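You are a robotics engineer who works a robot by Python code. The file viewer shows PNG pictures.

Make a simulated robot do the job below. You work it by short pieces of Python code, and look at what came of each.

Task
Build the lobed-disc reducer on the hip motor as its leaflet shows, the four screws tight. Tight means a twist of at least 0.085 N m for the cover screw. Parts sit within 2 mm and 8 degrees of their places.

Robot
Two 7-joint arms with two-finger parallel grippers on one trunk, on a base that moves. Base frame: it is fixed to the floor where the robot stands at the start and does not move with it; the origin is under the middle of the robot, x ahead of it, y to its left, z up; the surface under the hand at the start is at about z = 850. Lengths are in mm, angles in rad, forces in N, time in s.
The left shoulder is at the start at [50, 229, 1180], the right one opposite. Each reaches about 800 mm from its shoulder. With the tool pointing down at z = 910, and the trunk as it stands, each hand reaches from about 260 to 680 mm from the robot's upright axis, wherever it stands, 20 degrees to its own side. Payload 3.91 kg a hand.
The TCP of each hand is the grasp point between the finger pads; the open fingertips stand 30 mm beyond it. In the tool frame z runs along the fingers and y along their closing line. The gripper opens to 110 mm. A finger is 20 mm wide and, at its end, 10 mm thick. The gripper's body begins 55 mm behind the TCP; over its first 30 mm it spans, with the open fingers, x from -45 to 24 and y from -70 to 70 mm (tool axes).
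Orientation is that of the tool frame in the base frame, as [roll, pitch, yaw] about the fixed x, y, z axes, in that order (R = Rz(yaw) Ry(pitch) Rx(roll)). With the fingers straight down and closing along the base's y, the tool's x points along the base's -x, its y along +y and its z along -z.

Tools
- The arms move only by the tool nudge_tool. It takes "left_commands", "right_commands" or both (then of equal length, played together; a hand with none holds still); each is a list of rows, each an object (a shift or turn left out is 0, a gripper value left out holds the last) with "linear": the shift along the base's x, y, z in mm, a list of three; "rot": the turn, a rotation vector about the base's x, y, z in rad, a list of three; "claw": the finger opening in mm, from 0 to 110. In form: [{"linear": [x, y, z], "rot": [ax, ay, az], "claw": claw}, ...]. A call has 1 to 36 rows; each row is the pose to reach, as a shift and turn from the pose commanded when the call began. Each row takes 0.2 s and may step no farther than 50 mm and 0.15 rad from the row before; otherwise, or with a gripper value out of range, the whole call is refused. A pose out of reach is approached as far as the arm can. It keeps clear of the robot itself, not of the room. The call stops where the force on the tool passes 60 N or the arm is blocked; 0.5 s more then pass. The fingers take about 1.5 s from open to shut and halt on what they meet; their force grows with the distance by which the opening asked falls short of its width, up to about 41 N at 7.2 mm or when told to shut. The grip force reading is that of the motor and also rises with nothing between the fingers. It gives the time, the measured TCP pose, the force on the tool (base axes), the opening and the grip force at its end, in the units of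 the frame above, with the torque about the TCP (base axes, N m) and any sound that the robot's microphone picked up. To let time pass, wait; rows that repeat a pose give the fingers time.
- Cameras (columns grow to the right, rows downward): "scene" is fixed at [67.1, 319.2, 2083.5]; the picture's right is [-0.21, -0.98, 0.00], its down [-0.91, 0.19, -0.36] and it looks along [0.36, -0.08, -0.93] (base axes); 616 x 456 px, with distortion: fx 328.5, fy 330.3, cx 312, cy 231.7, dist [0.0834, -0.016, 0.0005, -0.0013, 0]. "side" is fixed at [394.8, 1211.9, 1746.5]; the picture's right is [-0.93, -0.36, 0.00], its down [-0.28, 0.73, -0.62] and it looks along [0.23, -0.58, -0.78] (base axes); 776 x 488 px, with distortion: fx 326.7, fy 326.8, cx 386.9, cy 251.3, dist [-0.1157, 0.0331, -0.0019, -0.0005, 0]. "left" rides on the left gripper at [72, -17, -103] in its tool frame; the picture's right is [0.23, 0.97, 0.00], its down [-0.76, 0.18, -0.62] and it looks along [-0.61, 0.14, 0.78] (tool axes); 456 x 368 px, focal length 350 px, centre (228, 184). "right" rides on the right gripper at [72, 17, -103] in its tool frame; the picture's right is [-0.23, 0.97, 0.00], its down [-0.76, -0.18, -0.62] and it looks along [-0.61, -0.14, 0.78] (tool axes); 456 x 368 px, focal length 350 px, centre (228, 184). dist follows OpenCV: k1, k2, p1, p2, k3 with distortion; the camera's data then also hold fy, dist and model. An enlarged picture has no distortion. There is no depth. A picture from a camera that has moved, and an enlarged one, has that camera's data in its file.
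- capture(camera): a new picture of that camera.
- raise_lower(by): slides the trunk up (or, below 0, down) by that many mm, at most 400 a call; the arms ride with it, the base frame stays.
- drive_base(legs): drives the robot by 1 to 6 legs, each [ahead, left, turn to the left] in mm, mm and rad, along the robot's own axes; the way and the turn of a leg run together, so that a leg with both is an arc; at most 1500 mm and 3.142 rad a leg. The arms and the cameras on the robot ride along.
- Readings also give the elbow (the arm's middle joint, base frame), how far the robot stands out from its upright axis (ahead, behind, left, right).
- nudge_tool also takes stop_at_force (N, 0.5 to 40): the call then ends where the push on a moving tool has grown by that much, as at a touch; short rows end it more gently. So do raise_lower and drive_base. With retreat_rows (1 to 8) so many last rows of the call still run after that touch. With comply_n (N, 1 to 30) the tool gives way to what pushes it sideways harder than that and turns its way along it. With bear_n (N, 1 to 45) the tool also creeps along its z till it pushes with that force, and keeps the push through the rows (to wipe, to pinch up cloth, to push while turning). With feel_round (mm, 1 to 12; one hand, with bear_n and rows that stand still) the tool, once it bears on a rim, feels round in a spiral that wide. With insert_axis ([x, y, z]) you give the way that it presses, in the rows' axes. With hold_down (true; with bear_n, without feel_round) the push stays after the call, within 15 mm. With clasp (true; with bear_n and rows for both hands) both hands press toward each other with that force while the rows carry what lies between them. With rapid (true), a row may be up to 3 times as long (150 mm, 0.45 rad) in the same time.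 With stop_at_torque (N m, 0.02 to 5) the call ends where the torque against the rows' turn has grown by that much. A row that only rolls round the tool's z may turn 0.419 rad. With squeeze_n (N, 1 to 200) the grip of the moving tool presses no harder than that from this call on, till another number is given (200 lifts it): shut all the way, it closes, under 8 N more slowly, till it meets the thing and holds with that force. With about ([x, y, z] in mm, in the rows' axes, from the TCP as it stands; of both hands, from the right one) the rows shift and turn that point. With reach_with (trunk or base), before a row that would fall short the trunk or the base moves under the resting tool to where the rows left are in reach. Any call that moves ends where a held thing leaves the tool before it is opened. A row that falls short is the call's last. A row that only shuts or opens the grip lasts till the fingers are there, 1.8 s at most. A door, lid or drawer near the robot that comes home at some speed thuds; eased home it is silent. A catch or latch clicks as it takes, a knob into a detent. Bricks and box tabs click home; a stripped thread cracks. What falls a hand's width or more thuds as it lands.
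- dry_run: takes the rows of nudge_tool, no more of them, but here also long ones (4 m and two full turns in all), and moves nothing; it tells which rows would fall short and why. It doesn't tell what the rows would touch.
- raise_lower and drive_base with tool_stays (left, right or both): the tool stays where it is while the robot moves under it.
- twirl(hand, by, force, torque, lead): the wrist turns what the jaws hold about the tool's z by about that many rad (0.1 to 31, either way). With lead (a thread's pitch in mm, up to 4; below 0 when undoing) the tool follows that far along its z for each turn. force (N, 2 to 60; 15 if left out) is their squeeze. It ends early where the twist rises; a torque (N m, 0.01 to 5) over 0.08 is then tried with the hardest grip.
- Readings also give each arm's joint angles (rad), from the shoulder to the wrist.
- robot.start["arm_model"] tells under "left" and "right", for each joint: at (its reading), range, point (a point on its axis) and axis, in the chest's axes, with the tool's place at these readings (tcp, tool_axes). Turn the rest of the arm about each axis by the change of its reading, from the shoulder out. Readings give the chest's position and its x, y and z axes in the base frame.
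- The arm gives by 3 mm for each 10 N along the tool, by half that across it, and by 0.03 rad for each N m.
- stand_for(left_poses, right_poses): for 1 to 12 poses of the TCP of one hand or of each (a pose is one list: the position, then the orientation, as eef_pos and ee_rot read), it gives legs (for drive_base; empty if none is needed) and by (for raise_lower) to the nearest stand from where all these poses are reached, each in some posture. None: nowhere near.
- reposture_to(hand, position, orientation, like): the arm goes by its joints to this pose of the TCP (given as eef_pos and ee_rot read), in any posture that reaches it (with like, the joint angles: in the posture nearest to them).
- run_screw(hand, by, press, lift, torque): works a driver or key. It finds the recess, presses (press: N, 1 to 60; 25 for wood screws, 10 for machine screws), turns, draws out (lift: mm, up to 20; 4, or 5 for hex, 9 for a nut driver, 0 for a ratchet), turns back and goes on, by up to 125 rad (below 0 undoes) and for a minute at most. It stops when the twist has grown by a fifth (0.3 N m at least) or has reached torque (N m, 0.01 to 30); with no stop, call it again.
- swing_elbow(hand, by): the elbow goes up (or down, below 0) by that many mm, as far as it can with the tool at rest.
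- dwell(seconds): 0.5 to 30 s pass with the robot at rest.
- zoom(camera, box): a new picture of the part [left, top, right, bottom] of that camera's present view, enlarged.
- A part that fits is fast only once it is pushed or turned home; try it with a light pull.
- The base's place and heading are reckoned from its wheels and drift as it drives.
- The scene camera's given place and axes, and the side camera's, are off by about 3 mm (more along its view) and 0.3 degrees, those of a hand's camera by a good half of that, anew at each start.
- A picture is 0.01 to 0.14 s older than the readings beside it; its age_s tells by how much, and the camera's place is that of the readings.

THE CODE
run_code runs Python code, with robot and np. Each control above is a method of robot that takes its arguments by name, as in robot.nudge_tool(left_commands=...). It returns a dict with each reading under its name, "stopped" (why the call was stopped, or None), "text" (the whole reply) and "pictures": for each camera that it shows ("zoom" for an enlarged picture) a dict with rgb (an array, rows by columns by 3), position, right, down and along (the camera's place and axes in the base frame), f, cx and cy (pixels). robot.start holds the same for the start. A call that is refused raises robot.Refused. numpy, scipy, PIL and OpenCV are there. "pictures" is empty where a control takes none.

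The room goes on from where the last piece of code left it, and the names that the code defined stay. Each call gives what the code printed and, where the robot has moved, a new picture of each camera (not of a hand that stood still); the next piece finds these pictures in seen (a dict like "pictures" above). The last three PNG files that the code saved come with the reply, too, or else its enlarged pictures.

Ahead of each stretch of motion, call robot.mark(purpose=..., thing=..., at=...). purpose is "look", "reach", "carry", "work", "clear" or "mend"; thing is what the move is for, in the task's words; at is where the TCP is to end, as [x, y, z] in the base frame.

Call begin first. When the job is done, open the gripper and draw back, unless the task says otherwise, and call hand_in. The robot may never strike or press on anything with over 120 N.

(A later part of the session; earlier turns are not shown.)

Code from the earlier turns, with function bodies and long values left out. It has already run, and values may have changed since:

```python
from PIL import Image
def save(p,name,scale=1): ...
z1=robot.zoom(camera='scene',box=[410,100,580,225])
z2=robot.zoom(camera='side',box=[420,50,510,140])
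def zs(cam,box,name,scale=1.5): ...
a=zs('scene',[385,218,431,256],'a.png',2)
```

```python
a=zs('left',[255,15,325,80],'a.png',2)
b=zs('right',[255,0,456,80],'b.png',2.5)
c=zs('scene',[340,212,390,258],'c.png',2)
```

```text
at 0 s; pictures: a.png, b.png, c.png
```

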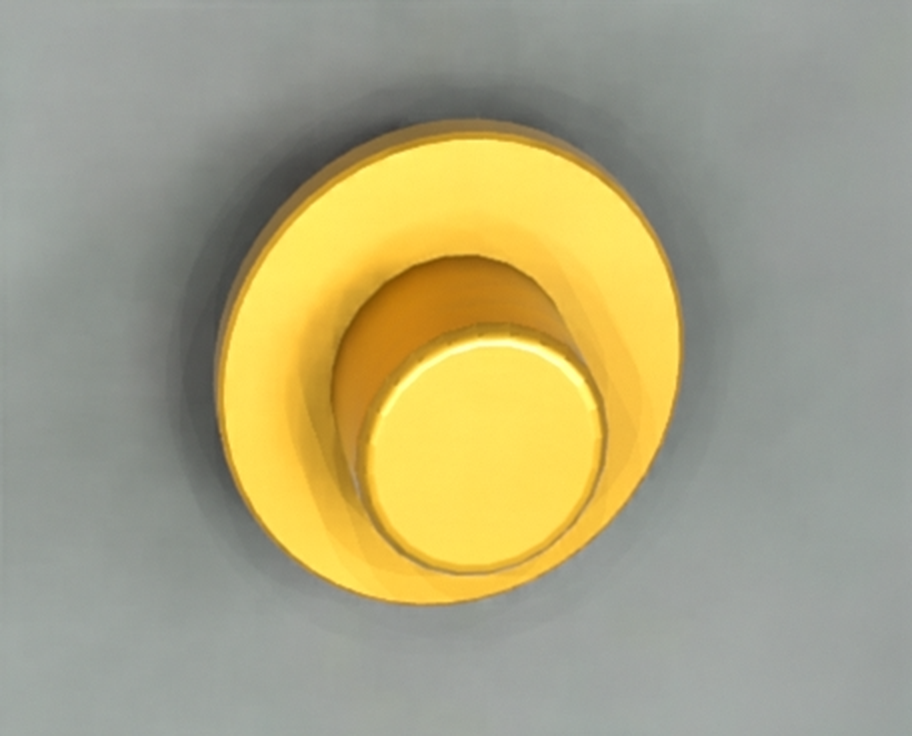

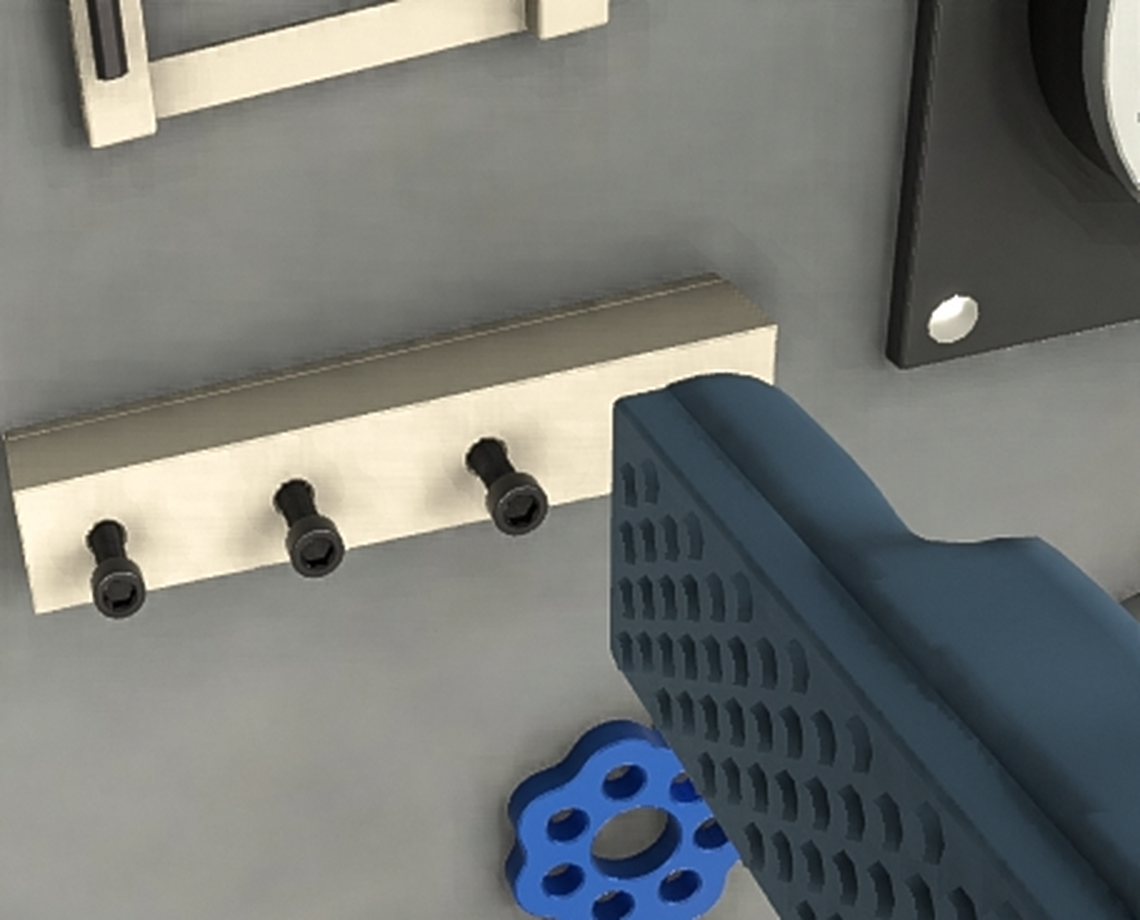

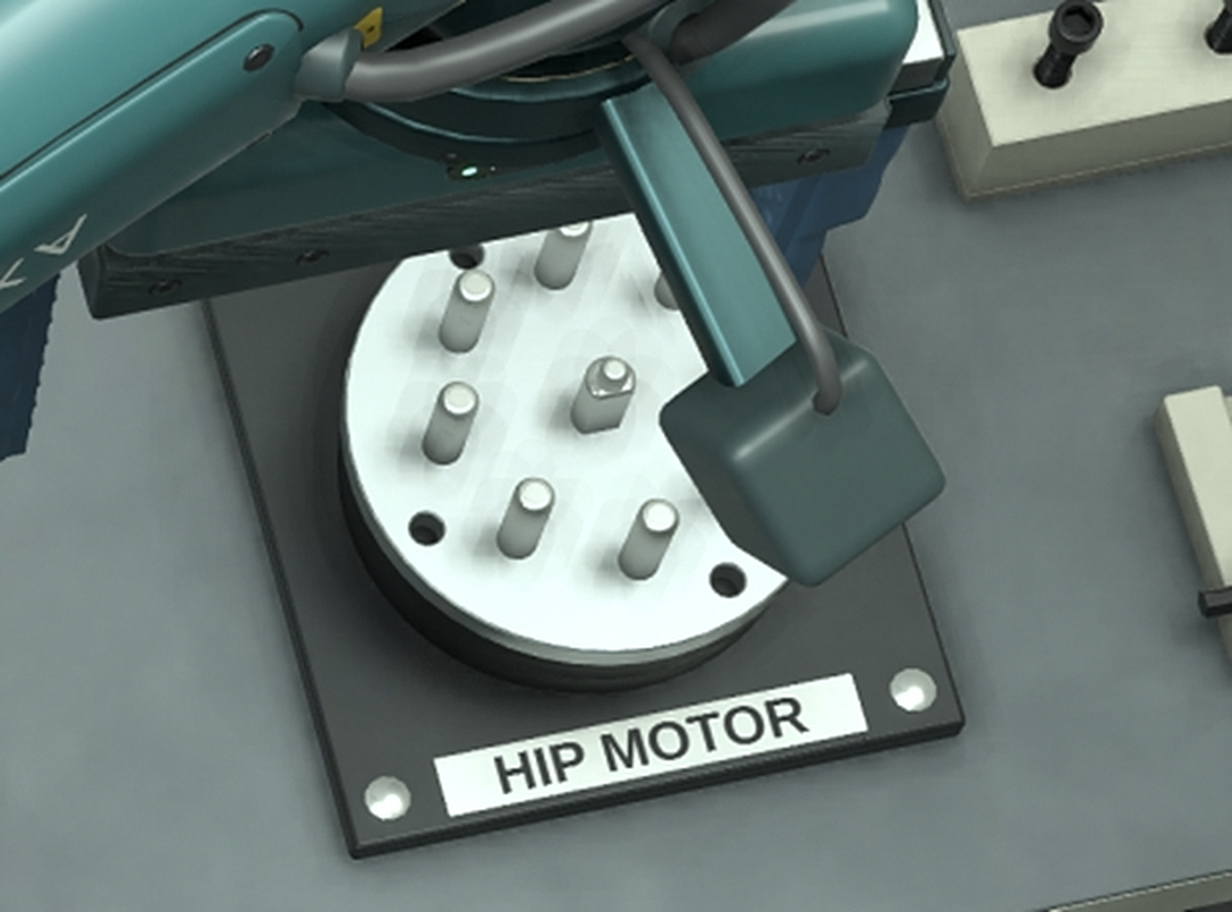

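```python
import cv2, pickle
from scipy.spatial.transform import Rotation as Ro
from scipy.optimize import least_squares
np.set_printoptions(precision=3,suppress=True,linewidth=160)
def A(x): return np.array(x,float)
def camR(p):
    M=np.stack([A(p['right']),A(p['down']),A(p['along'])],1)
    u,s,vt=np.linalg.svd(M); return u@vt
def ray(p,u,v):
    d=camR(p)@A([(u-p['cx'])/p['f'],(v-p['cy'])/p['f'],1]); return A(p['position']),d/np.linalg.norm(d)
def onz(p,u,v,z):
    o,d=ray(p,u,v); return o+d*(z-o[2])/d[2]
def proj(p,X):
    q=(A(X)-A(p['position']))@camR(p)
    return np.stack([p['f']*q[...,0]/q[...,2]+p['cx'],p['f']*q[...,1]/q[...,2]+p['cy']],-1)
def tri(*obs):
    M=np.zeros((3,3));b=np.zeros(3);rs=[]
    for p,u,v in obs:
        o,d=ray(p,u,v);P=np.eye(3)-np.outer(d,d);M+=P;b+=P@o;rs.append((o,P))
    X=np.linalg.solve(M,b); return X,[round(float(np.linalg.norm(P@(X-o))),2) for o,P in rs]
def ortho(p,z,c,half,res=10,grid=None):
    # top view: image up = +x, image left = +y
    n=int(2*half*res); t=(np.arange(n)+.5)/res-half
    X=np.zeros((n,n,3));X[...,0]=c[0]-t[:,None];X[...,1]=c[1]-t[None,:];X[...,2]=z
    uv=proj(p,X).astype(np.float32)-0.5
    im=cv2.remap(np.ascontiguousarray(p['rgb']).astype(np.uint8),uv[...,0],uv[...,1],cv2.INTER_CUBIC)
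    if grid:
        im=im.copy()
        for g in np.arange(np.ceil((c[0]-half)/grid)*grid,c[0]+half,grid):
            r=int((c[0]+half-g)*res); cv2.line(im,(0,r),(14,r),(255,0,255),1); cv2.putText(im,'%g'%g,(16,r+4),0,.4,(255,0,255),1)
        for g in np.arange(np.ceil((c[1]-half)/grid)*grid,c[1]+half,grid):
            r=int((c[1]+half-g)*res); cv2.line(im,(r,0),(r,14),(255,0,255),1); cv2.putText(im,'%g'%g,(r-12,26),0,.4,(255,0,255),1)
    return im
def sv(im,name): Image.fromarray(im).save(name)
def Z(cam,box): return robot.zoom(camera=cam,box=[int(round(b)) for b in box])['pictures']['zoom']
P0={}
P0['Lmot']=Z('left',[75,0,195,100]); P0['Smot']=Z('scene',[340,212,390,258]); P0['Dmot']=Z('side',[452,140,502,190])
# shaft tip, two screw holes, plate screws
L,S,D=P0['Lmot'],P0['Smot'],P0['Dmot']
pts={'tip':((483,480),(613,369),(668,508)),
 'h_front_left':((860,355),(427,528),(680,711)),
 'h_front_right':((411,42),(728,580),(829,593)),
 'pin_a':((689,331),(534,494),(748,582)),
 'pin_b':((496,200),(659,515),(807,533)),
 'pin_c':((751,543),(457,398),(641,582))}
for k,(l,s,d) in pts.items():
    print(k,tri((L,l[0]/2.5,l[1]/2.5),(S,s[0]/2,s[1]/2),(D,d[0]/2,d[1]/2)),tri((L,l[0]/2.5,l[1]/2.5),(D,d[0]/2,d[1]/2)),tri((S,s[0]/2,s[1]/2),(D,d[0]/2,d[1]/2)))
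print(robot.start['arm_model'])
```

```text
tip (array([473.834,  24.675, 909.968]), [1.05, 2.75, 2.28]) (array([472.717,  23.805, 908.83 ]), [1.02, 1.02]) (array([473.828,  25.969, 911.028]), [2.41, 2.41])
h_front_left (array([457.675,  63.261, 886.149]), [0.99, 2.59, 1.8]) (array([456.552,  62.749, 885.2  ]), [0.55, 0.55]) (array([457.903,  64.119, 887.051]), [2.14, 2.14])
h_front_right (array([434.975,   8.865, 886.093]), [1.09, 2.72, 1.88]) (array([433.824,   8.119, 884.824]), [0.55, 0.55]) (array([435.292,   9.725, 886.847]), [2.24, 2.24])
pin_a (array([451.493,  46.75 , 911.341]), [1.16, 2.93, 2.08]) (array([450.25 ,  45.999, 910.172]), [0.69, 0.69]) (array([451.715,  47.879, 912.408]), [2.42, 2.42])
pin_b (array([442.531,  24.582, 911.308]), [1.23, 2.8, 1.82]) (array([441.353,  23.792, 910.078]), [0.48, 0.48]) (array([442.864,  25.594, 912.236]), [2.24, 2.24])
pin_c (array([473.537,  56.127, 911.905]), [1.05, 2.82, 2.15]) (array([472.346,  55.42 , 910.893]), [0.84, 0.84]) (array([473.61 ,  57.327, 913.047]), [2.38, 2.38])
{'left': {'at': [2.19301, 0.59586, -1.69663, 1.76872, -1.02381, 1.69349, -1.96542], 'range': [[-1.15192, 2.96706], [-0.40143, 2.56563], [-2.56563, 2.56563], [0.03491, 2.51327], [-2.86234, 2.86234], [-2.00713, 2.00713], [-3.00197, 3.00197]], 'point': [[50.0, 164.6, 0.0], [50.0, 229.0, 0.0], [112.5, 281.2, 44.9], [269.0, 386.6, 154.0], [321.0, 306.4, 176.2], [399.2, 119.7, 201.3], [399.2, 119.7, 146.3]], 'axis': [[0.0, -1.0, 0.0], [-0.5828, 0.0, 0.8126], [-0.6726, -0.5612, -0.4824], [0.521, 0.1039, -0.8472], [-0.3831, 0.9154, -0.1234], [0.9225, 0.3861, 0.0006], [-0.0009, 0.0006, 1.0]], 'slides': [False, False, False, False, False, False, False], 'tcp': [399.4, 119.6, 11.3], 'tool_axes': [[-1.0, -0.0019, -0.0009], [-0.0019, 1.0, -0.0006], [0.0009,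 -0.0006, -1.0]]}, 'right': {'at': [1.64654, 0.84491, -1.17269, 1.82876, -1.3933, 1.99456, -2.10836], 'range': [[-1.15192, 2.96706], [-0.40143, 2.56563], [-2.56563, 2.56563], [0.03491, 2.51327], [-2.86234, 2.86234], [-2.00713, 2.00713], [-3.00197, 3.00197]], 'point': [[50.0, -164.6, 0.0], [50.0, -229.0, 0.0], [111.6, -298.6, 4.7], [268.4, -448.6, 24.4], [329.4, -384.8, 67.1], [424.7, -225.2, 151.0], [424.7, -225.2, 96.0]], 'axis': [[0.0, -1.0, 0.0], [0.0757, 0.0, -0.9971], [0.6619, -0.7479, 0.0503], [-0.3589, -0.2573, 0.8972], [0.4674, 0.7825, 0.4114], [-0.8586, 0.5126, 0.0004], [-0.0003, 0.0004, -1.0]], 'slides': [False, False, False, False, False, False, False], 'tcp': [424.7, -225.1, -39.0], 'tool_axes': [[-1.0, 0.0007, 0.0003], [0.0007, 1.0, 0.0004], [-0.0003, 0.0004, -1.0]]}}
at 0 s; pictures: 023_zoom.png, 024_zoom.png, 025_zoom.png
```

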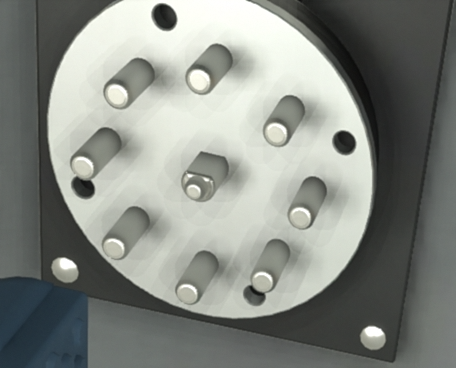

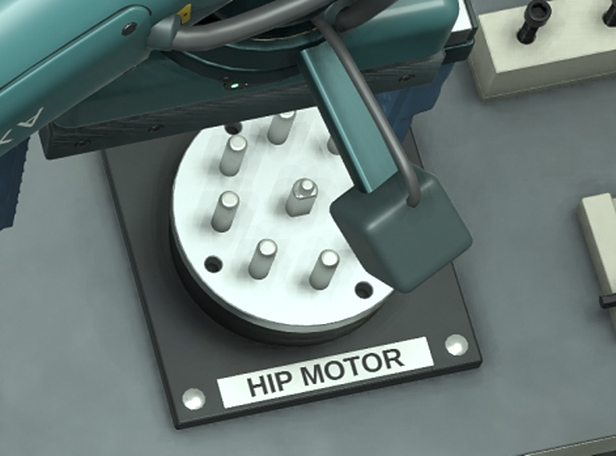

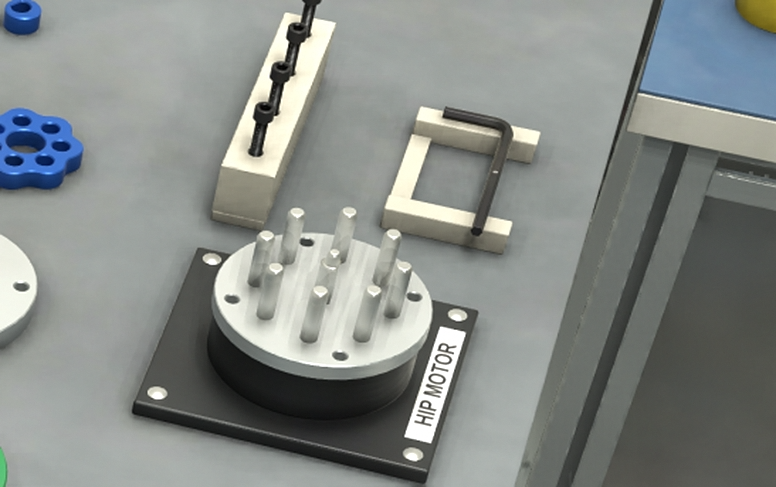

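```python
for k,cam,box in [('Lring','left',[195,125,285,235]),('Lcov','left',[90,120,190,230]),('Lhub','left',[255,15,325,80]),('Lred','left',[200,185,260,235]),('Lbear','left',[135,190,190,235]),
   ('Rbcam','right',[255,150,315,210]),('Rscr','right',[250,40,400,175]),('Rbdisc','right',[330,115,400,175]),('Scams','scene',[368,158,414,204]),('Skey','scene',[385,218,431,256]),('Dhub','side',[450,180,490,220]),
   ('Shub','scene',[300,235,345,270]),('Sring','scene',[292,170,345,228]),('Sscr','scene',[378,195,424,228]),('Dring','side',[390,160,450,205]),('Dcams','side',[405,130,455,170]),('Dscr','side',[450,130,498,168])]:
    P0[k]=Z(cam,box)
P0['left']=robot.start['pictures']['left'];P0['right']=robot.start['pictures']['right']
save(P0['Dring'],'a.png',2);save(P0['Dcams'],'b.png',2);save(P0['Sring'],'c.png',2)
```

```text
at 0 s; pictures: a.png, b.png, c.png
```

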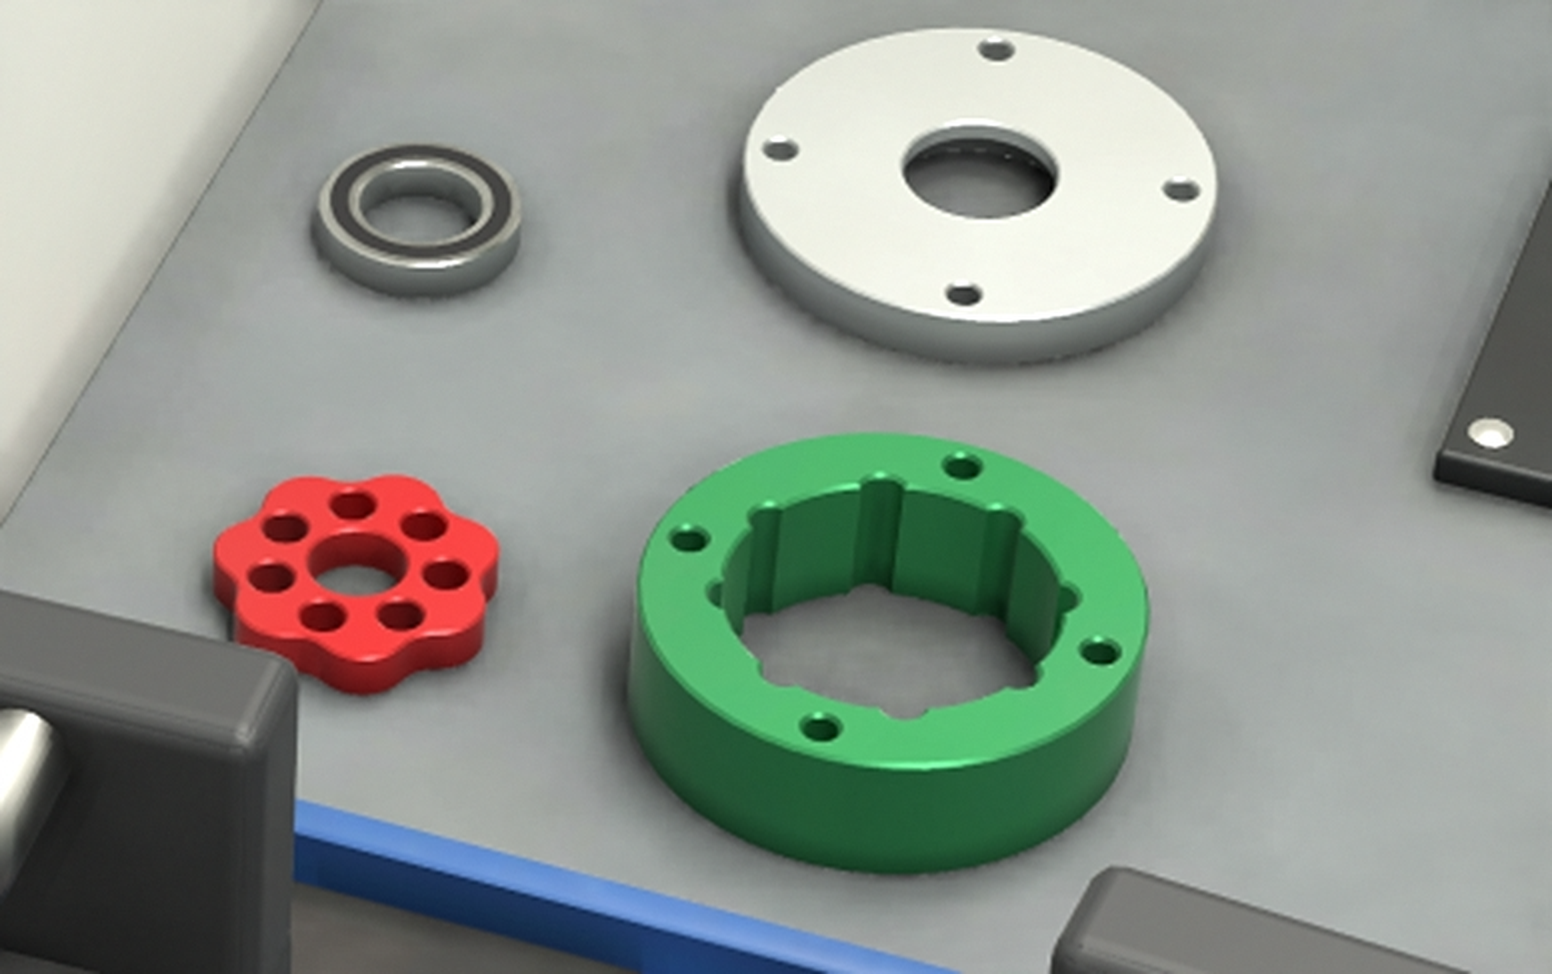

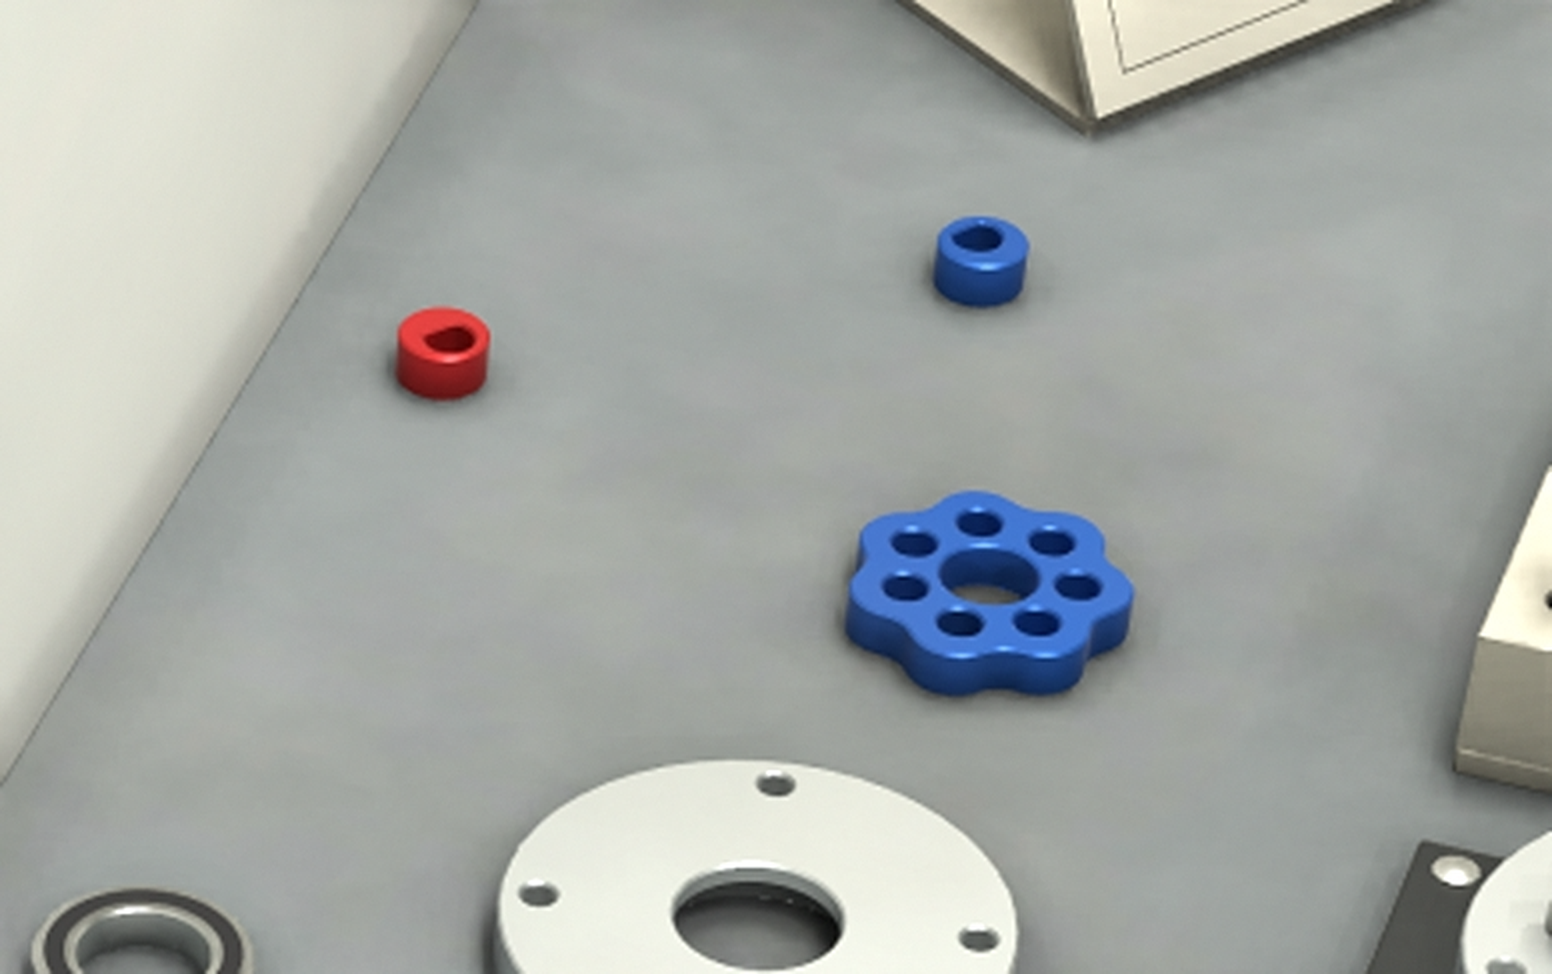

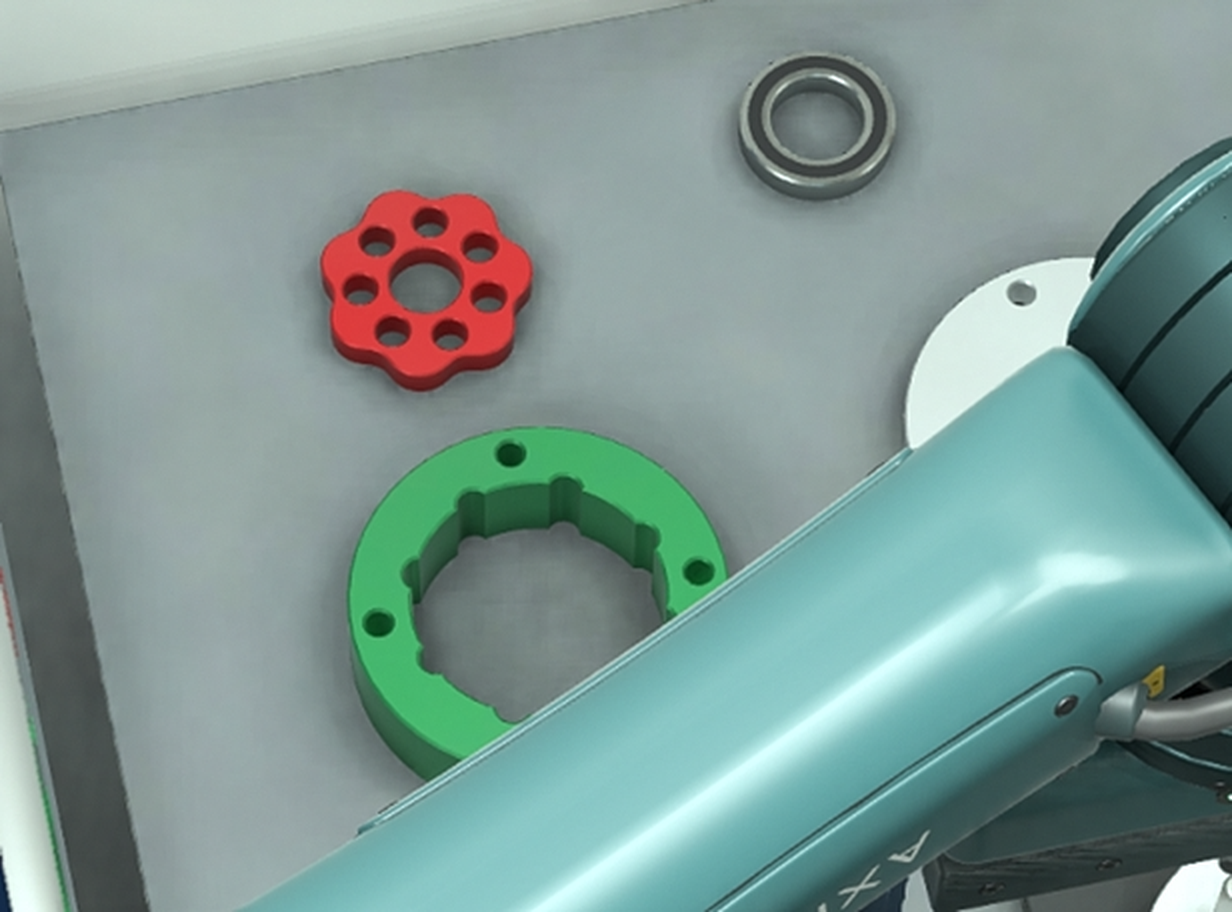

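```python
def T(*a): 
    X,r=tri(*[(P0[k],u/s,v/s) for k,u,v,s in a]); return X,r
print('ring holes')
print(T(('Lring',646,194,2.5),('Dring',1099,651,2)))
print(T(('Lring',347,335,2.5),('Dring',961,465,2),('Sring',698,571,2)))
print(T(('Lring',511,560,2.5),('Dring',688,538,2),('Sring',510,453,2)))
print(T(('Lring',798,436,2.5),('Dring',820,726,2),('Sring',378,623,2)))
print('red disc',T(('Lring',481,746,2.5),('Dring',356,562,2),('Sring',426,280,2)),T(('Lring',481,746,2.5),('Dring',356,562,2)))
print('cover')
print(T(('Lcov',505,131,2.5),('Dring',1181,188,2)))
print(T(('Lcov',306,328,2.5),('Dring',996,48,2)))
print(T(('Lcov',570,515,2.5),('Dring',780,148,2)))
print(T(('Lcov',772,337,2.5),('Dring',963,293,2)))
print('bearing',T(('Lcov',747,783,2.5),('Dring',419,203,2),('Sring',818,117,2)),T(('Lcov',747,783,2.5),('Dring',419,203,2)))
print('hub top',T(('Lhub',484,452,2),('Dhub',774,412,2)))
print('blue cam',T(('Rbcam',437,408,2),('Dcams',983,242,2),('Scams',831,471,2)),T(('Rbcam',437,408,2),('Dcams',983,242,2)))
print('red cam',T(('Dcams',443,334,2),('Scams',379,161,2)))
print('blue disc',T(('Rscr',857,739,2.5),('Dcams',989,574,2)))
print('screws',T(('Rscr',717,340,2.5),('Dmot',561,136,2)),T(('Rscr',474,390,2.5),('Dmot',594,58,2)))
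print('key',T(('Skey',300,586,2),('Dmot',953,460,2)),T(('Skey',775,295,2),('Dmot',889,224,2)),T(('Skey',581,525,2),('Dmot',990,344,2)))
print('plate corner', T(('Smot',355,857,2),('Dmot',850,962,2)), T(('Lmot',932,845,2.5),('Dmot',314,786,2)))
```

```text
ring holes
(array([581.69 , 193.66 , 874.537]), [1.15, 1.15])
(array([622.967, 150.963, 875.002]), [0.95, 2.3, 2.39])
(array([665.932, 191.127, 875.296]), [1.03, 2.57, 2.41])
(array([625.62 , 234.358, 875.663]), [0.87, 2.28, 2.14])
red disc (array([729.923, 200.497, 857.437]), [1.04, 2.63, 2.29]) (array([728.841, 199.957, 856.981]), [1.59, 1.59])
cover
(array([609.369,  28.518, 857.938]), [1.3, 1.3])
(array([658.69 ,  -3.754, 857.969]), [1.56, 1.56])
(array([690.718,  45.83 , 858.375]), [1.64, 1.64])
(array([641.46 ,  78.155, 858.243]), [1.43, 1.43])
bearing (array([757.157,  86.587, 855.624]), [1.14, 2.95, 2.72]) (array([755.852,  86.063, 855.112]), [1.73, 1.73])
hub top (array([439.259, 204.174, 893.882]), [0.4, 0.4])
blue cam (array([ 674.097, -201.11 ,  854.058]), [1.2, 2.9, 3.37]) (array([ 672.384, -201.979,  853.739]), [1.3, 1.3])
red cam (array([ 766.802, -125.503,  857.102]), [2.84, 2.84])
blue disc (array([639.035, -87.135, 854.83 ]), [0.63, 0.63])
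screws (array([ 527.416, -123.018,  900.375]), [0.23, 0.23]) (array([ 527.346, -159.6  ,  899.848]), [0.34, 0.34])
key (array([418.829, -87.202, 861.588]), [2.36, 2.36]) (array([ 451.39 , -179.32 ,  860.815]), [2.53, 2.53]) (array([ 418.885, -134.624,  863.13 ]), [2.42, 2.42])
plate corner (array([406.713,  87.48 , 849.174]), [1.95, 1.95]) (array([531.364,  78.106, 854.34 ]), [1.05, 1.05])
at 0 s; pictures: none, as the robot has not moved
```

```python
Dleg=zs('side',[440,150,680,345],'a.png',1.7)
Sleg=zs('scene',[270,130,616,456],'b.png',2)
print('wall edge',onz(P0['Scams'],0,52,847),onz(P0['Scams'],280,0,847),onz(P0['Sring'],0,66,847))
print('front edge',onz(P0['Skey'],175,455,847),onz(P0['Skey'],615,363,847))
print('leaflet corner',onz(P0['Scams'],556,232,847))
import math
def pose(x,y,z,yaw): return [x,y,z,math.pi,0,math.pi+math.radians(yaw)]
print(robot.stand_for(left_poses=[pose(729,200,880,0),pose(756,86,880,0),pose(473,24,920,0),pose(439,204,910,0),pose(473,24,1020,0)],
  right_poses=[pose(767,-125,880,20),pose(767,-125,950,20),pose(673,-202,880,20),pose(473,24,920,-125),pose(473,24,1020,0),pose(527,-86,920,0)]))
```

```text
wall edge [807.245 -52.632 847.   ] [ 807.392 -180.862  847.   ] [806.835 304.193 847.   ]
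front edge [370.304 -84.195 847.   ] [ 370.409 -234.54   847.   ]
leaflet corner [ 670.129 -262.864  847.   ]
{'stopped': None, 'text': 'legs: [[150.0, 0.0, 0.0]]\nby: -100.0', 'legs': [[150.0, 0.0, 0.0]], 'by': -100.0, 'pictures': {}}
at 0 s; pictures: scene, side, a.png, b.png
```

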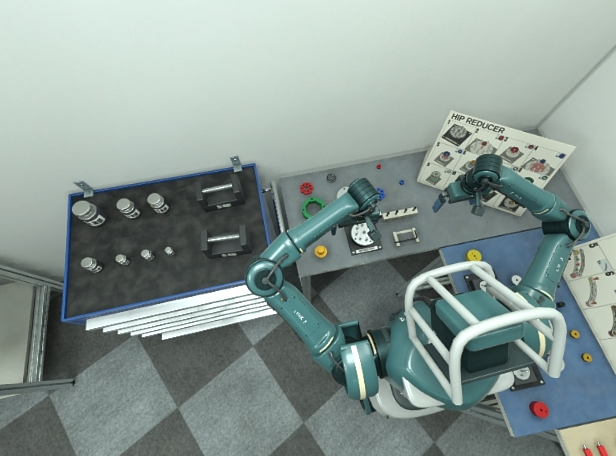

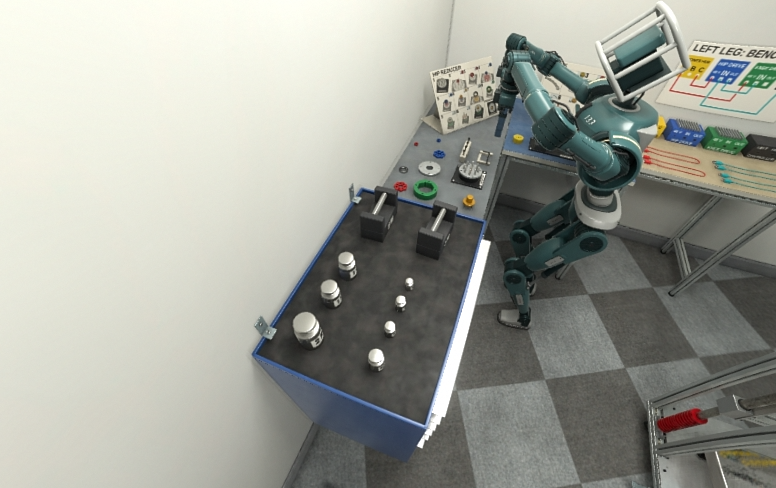

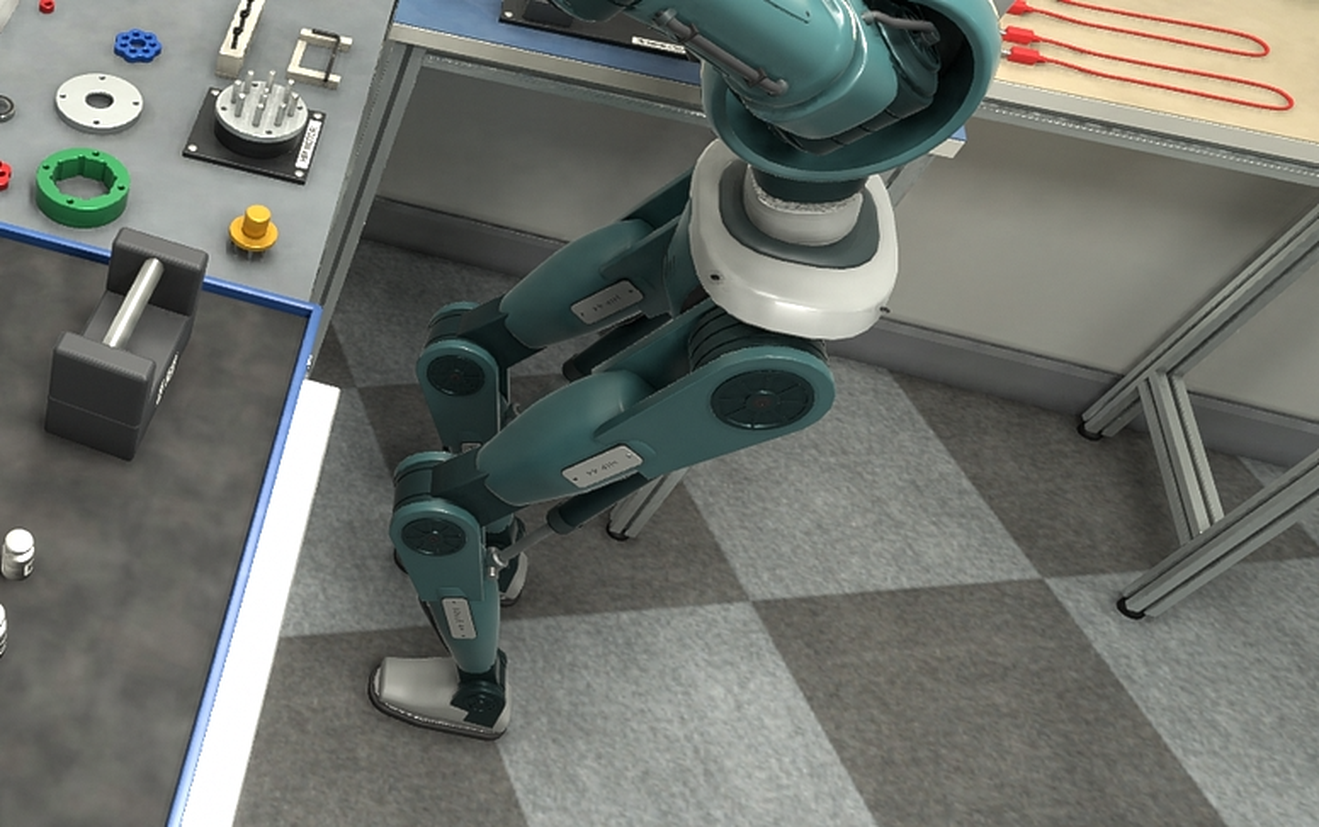

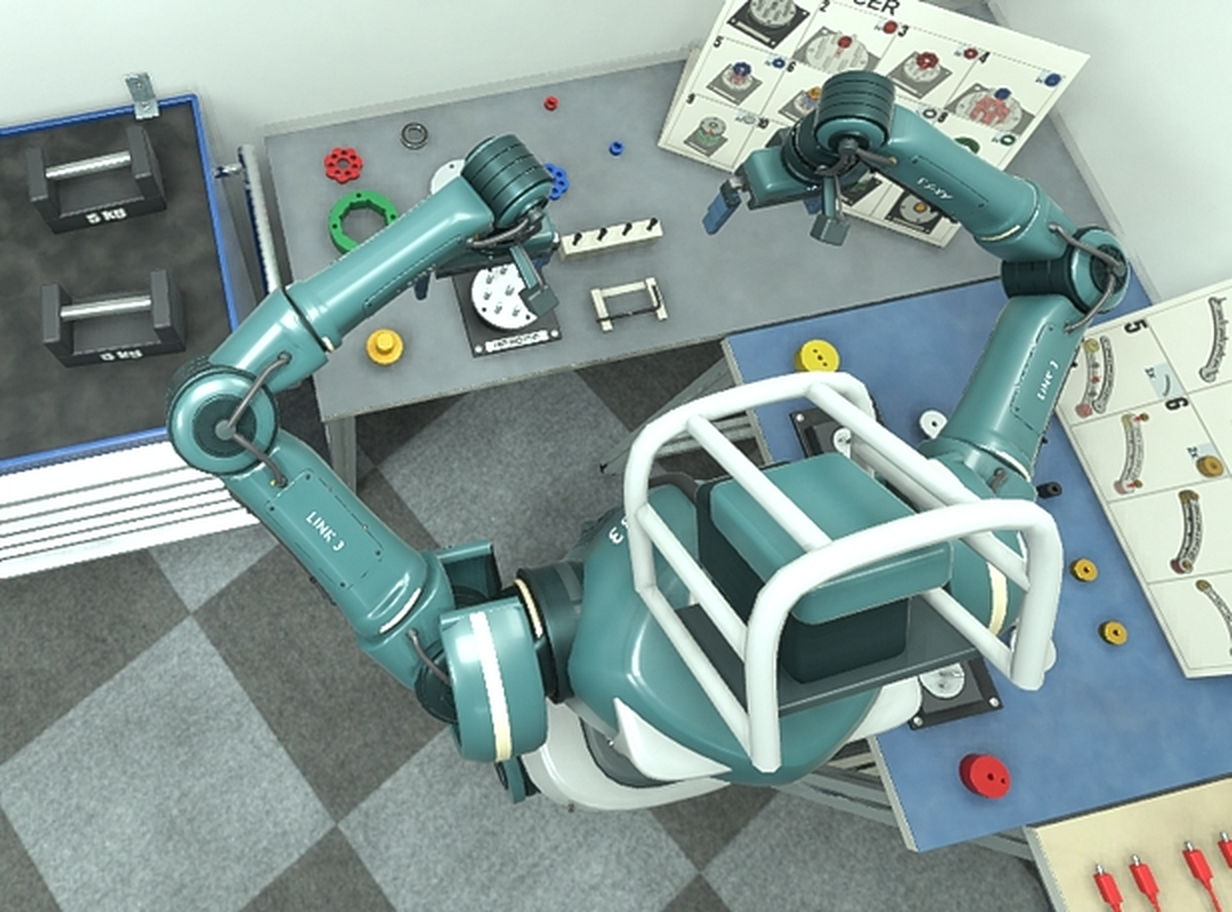

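```python
Sb=zs('scene',[205,145,295,215],'a.png',2)
Db=zs('side',[335,170,425,230],'b.png',2)
```

```text
at 0 s; pictures: a.png, b.png
```

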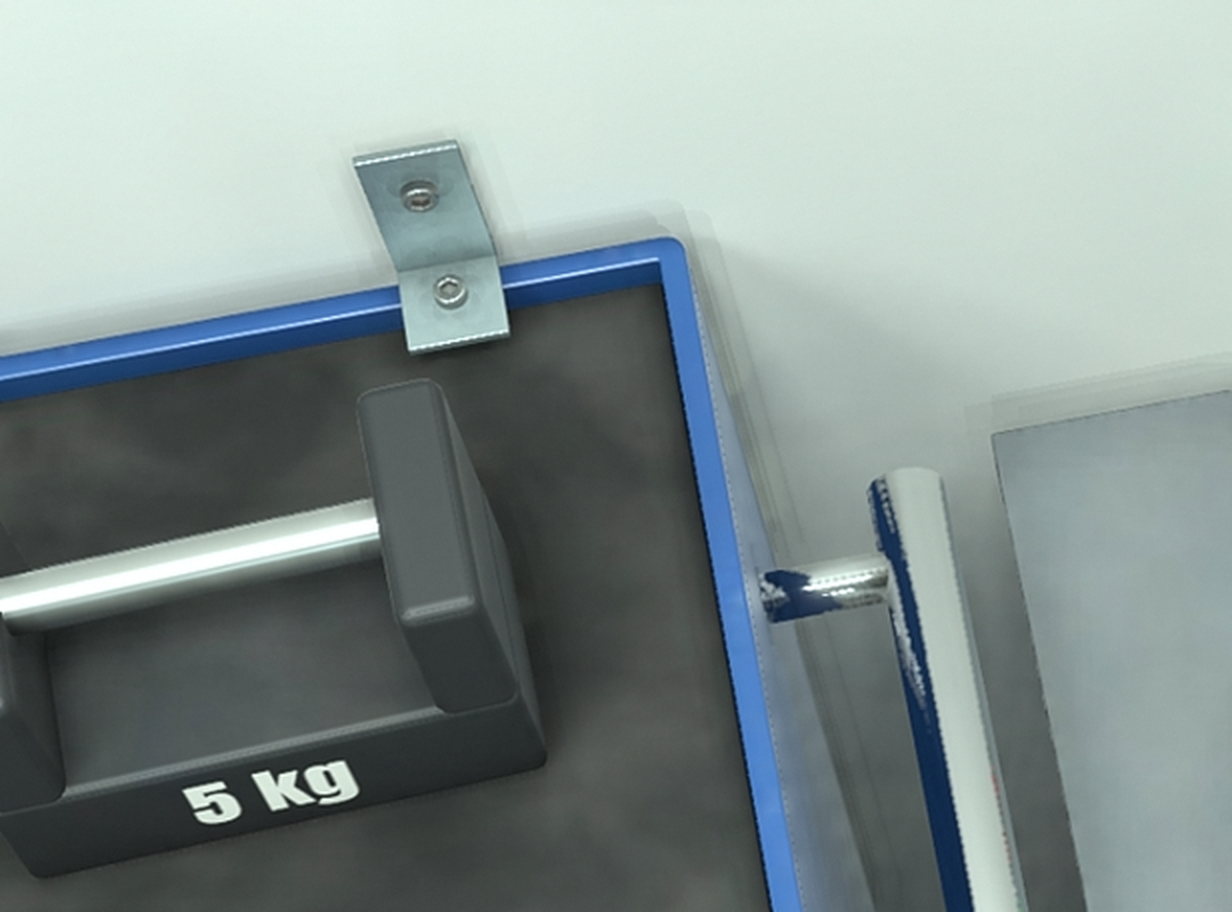

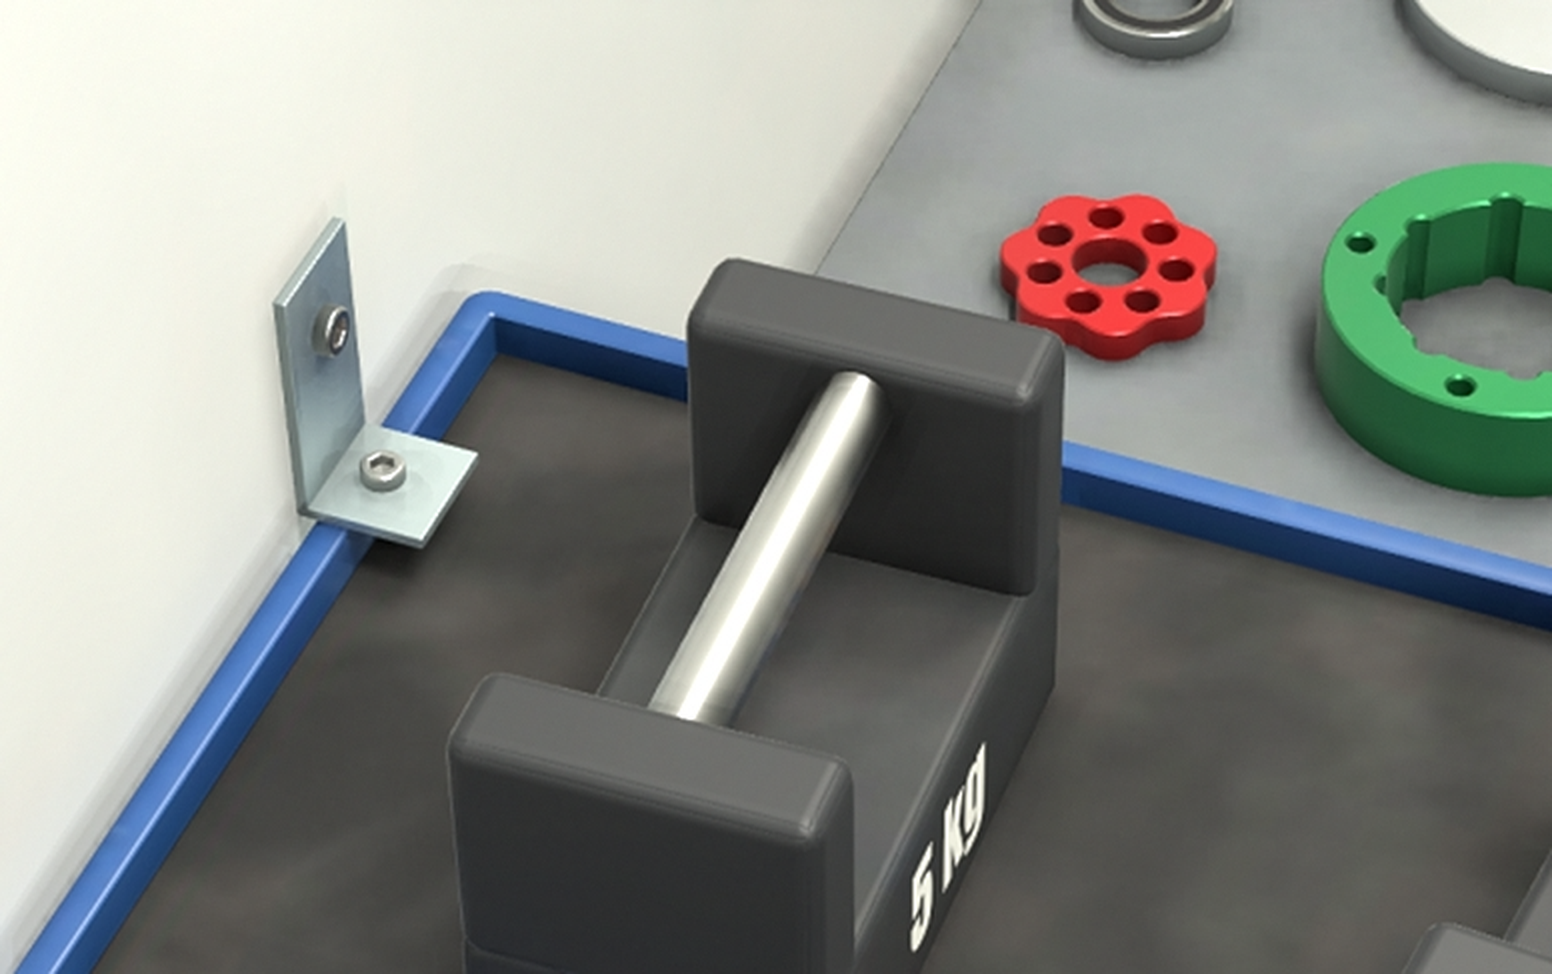

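```python
P0['Sb']=Sb;P0['Db']=Db;P0['Sleg']=Sleg;P0['Dleg']=Dleg;P0['Slf']=z1['pictures']['zoom'];P0['Dlf']=z2['pictures']['zoom']
print('bracket top', T(('Sb',354,157,2),('Db',274,301,2)),T(('Sb',457,141,2),('Db',333,218,2)))
print('cabinet corner', T(('Sb',660,258,2),('Db',495,314,2)))
print('weight top', T(('Sb',470,603,2),('Db',1058,343,2)))
print('leaflet TL',T(('Slf',156,39,1),('Dlf',203,131,1)),'BL',T(('Slf',35,294,1),('Dlf',268,458,1)),'TR',T(('Slf',593,178,1),('Dlf',526,38,1)))
print('blue table corner',T(('Sleg',727,338,2),('Dleg',393,25,1.7)))
# knee: on plane y=+190
o,d=ray(Dleg,390/1.7,530/1.7)
for y in (120,160,200): print('knee',o+d*(y-o[1])/d[1])
o,d=ray(Dleg,692/1.7,220/1.7)
for y in (0,80,120): print('pelvis front',o+d*(y-o[1])/d[1])
print('table leg', onz(Sleg,345/2,480/2,300), onz(Sleg,604/2,468/2,0))
ims=[ortho(P0['Lmot'],885,(473,24),55,9,10),ortho(P0['Lmot'],910,(473,24),55,9,10)]
sv(np.hstack(ims),'a.png')
sv(np.hstack([ortho(P0['Scams'],857,(767,-126),16,20,5),ortho(P0['Scams'],857,(673,-201),16,20,5),ortho(P0['Rbcam'],857,(671,-202),16,20,5)]),'b.png')
sv(np.hstack([ortho(P0['Sring'],857,(730,203),35,9,10),ortho(P0['Lred'],857,(729,200),35,9,10),ortho(P0['Dcams'],857,(638,-85),35,9,10)]),'c.png')
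```

```text
bracket top (array([ 821.888,  471.314, 1030.085]), [2.57, 2.57]) (array([ 822.117,  441.862, 1029.032]), [2.37, 2.37])
cabinet corner (array([810.178, 394.621, 969.576]), [3.05, 3.05])
weight top (array([ 656.054,  454.173, 1057.001]), [2.7, 2.7])
leaflet TL (array([ 787.951, -347.302, 1112.122]), [2.38, 2.38]) BL (array([ 665.584, -260.957,  851.54 ]), [2.26, 2.26]) TR (array([ 546.588, -692.56 , 1109.607]), [4.53, 4.53])
blue table corner (array([ 362.706, -263.745,  837.42 ]), [2.62, 2.62])
knee [173.22  120.    358.445]
knee [181.337 160.    409.294]
knee [189.454 200.    460.143]
pelvis front [ 18.252   0.    850.742]
pelvis front [ 43.109  80.    909.873]
pelvis front [ 55.537 120.    939.439]
table leg [377.623 279.848 300.   ] [ 336.935 -288.713    0.   ]
at 0 s; pictures: a.png, b.png, c.png
```

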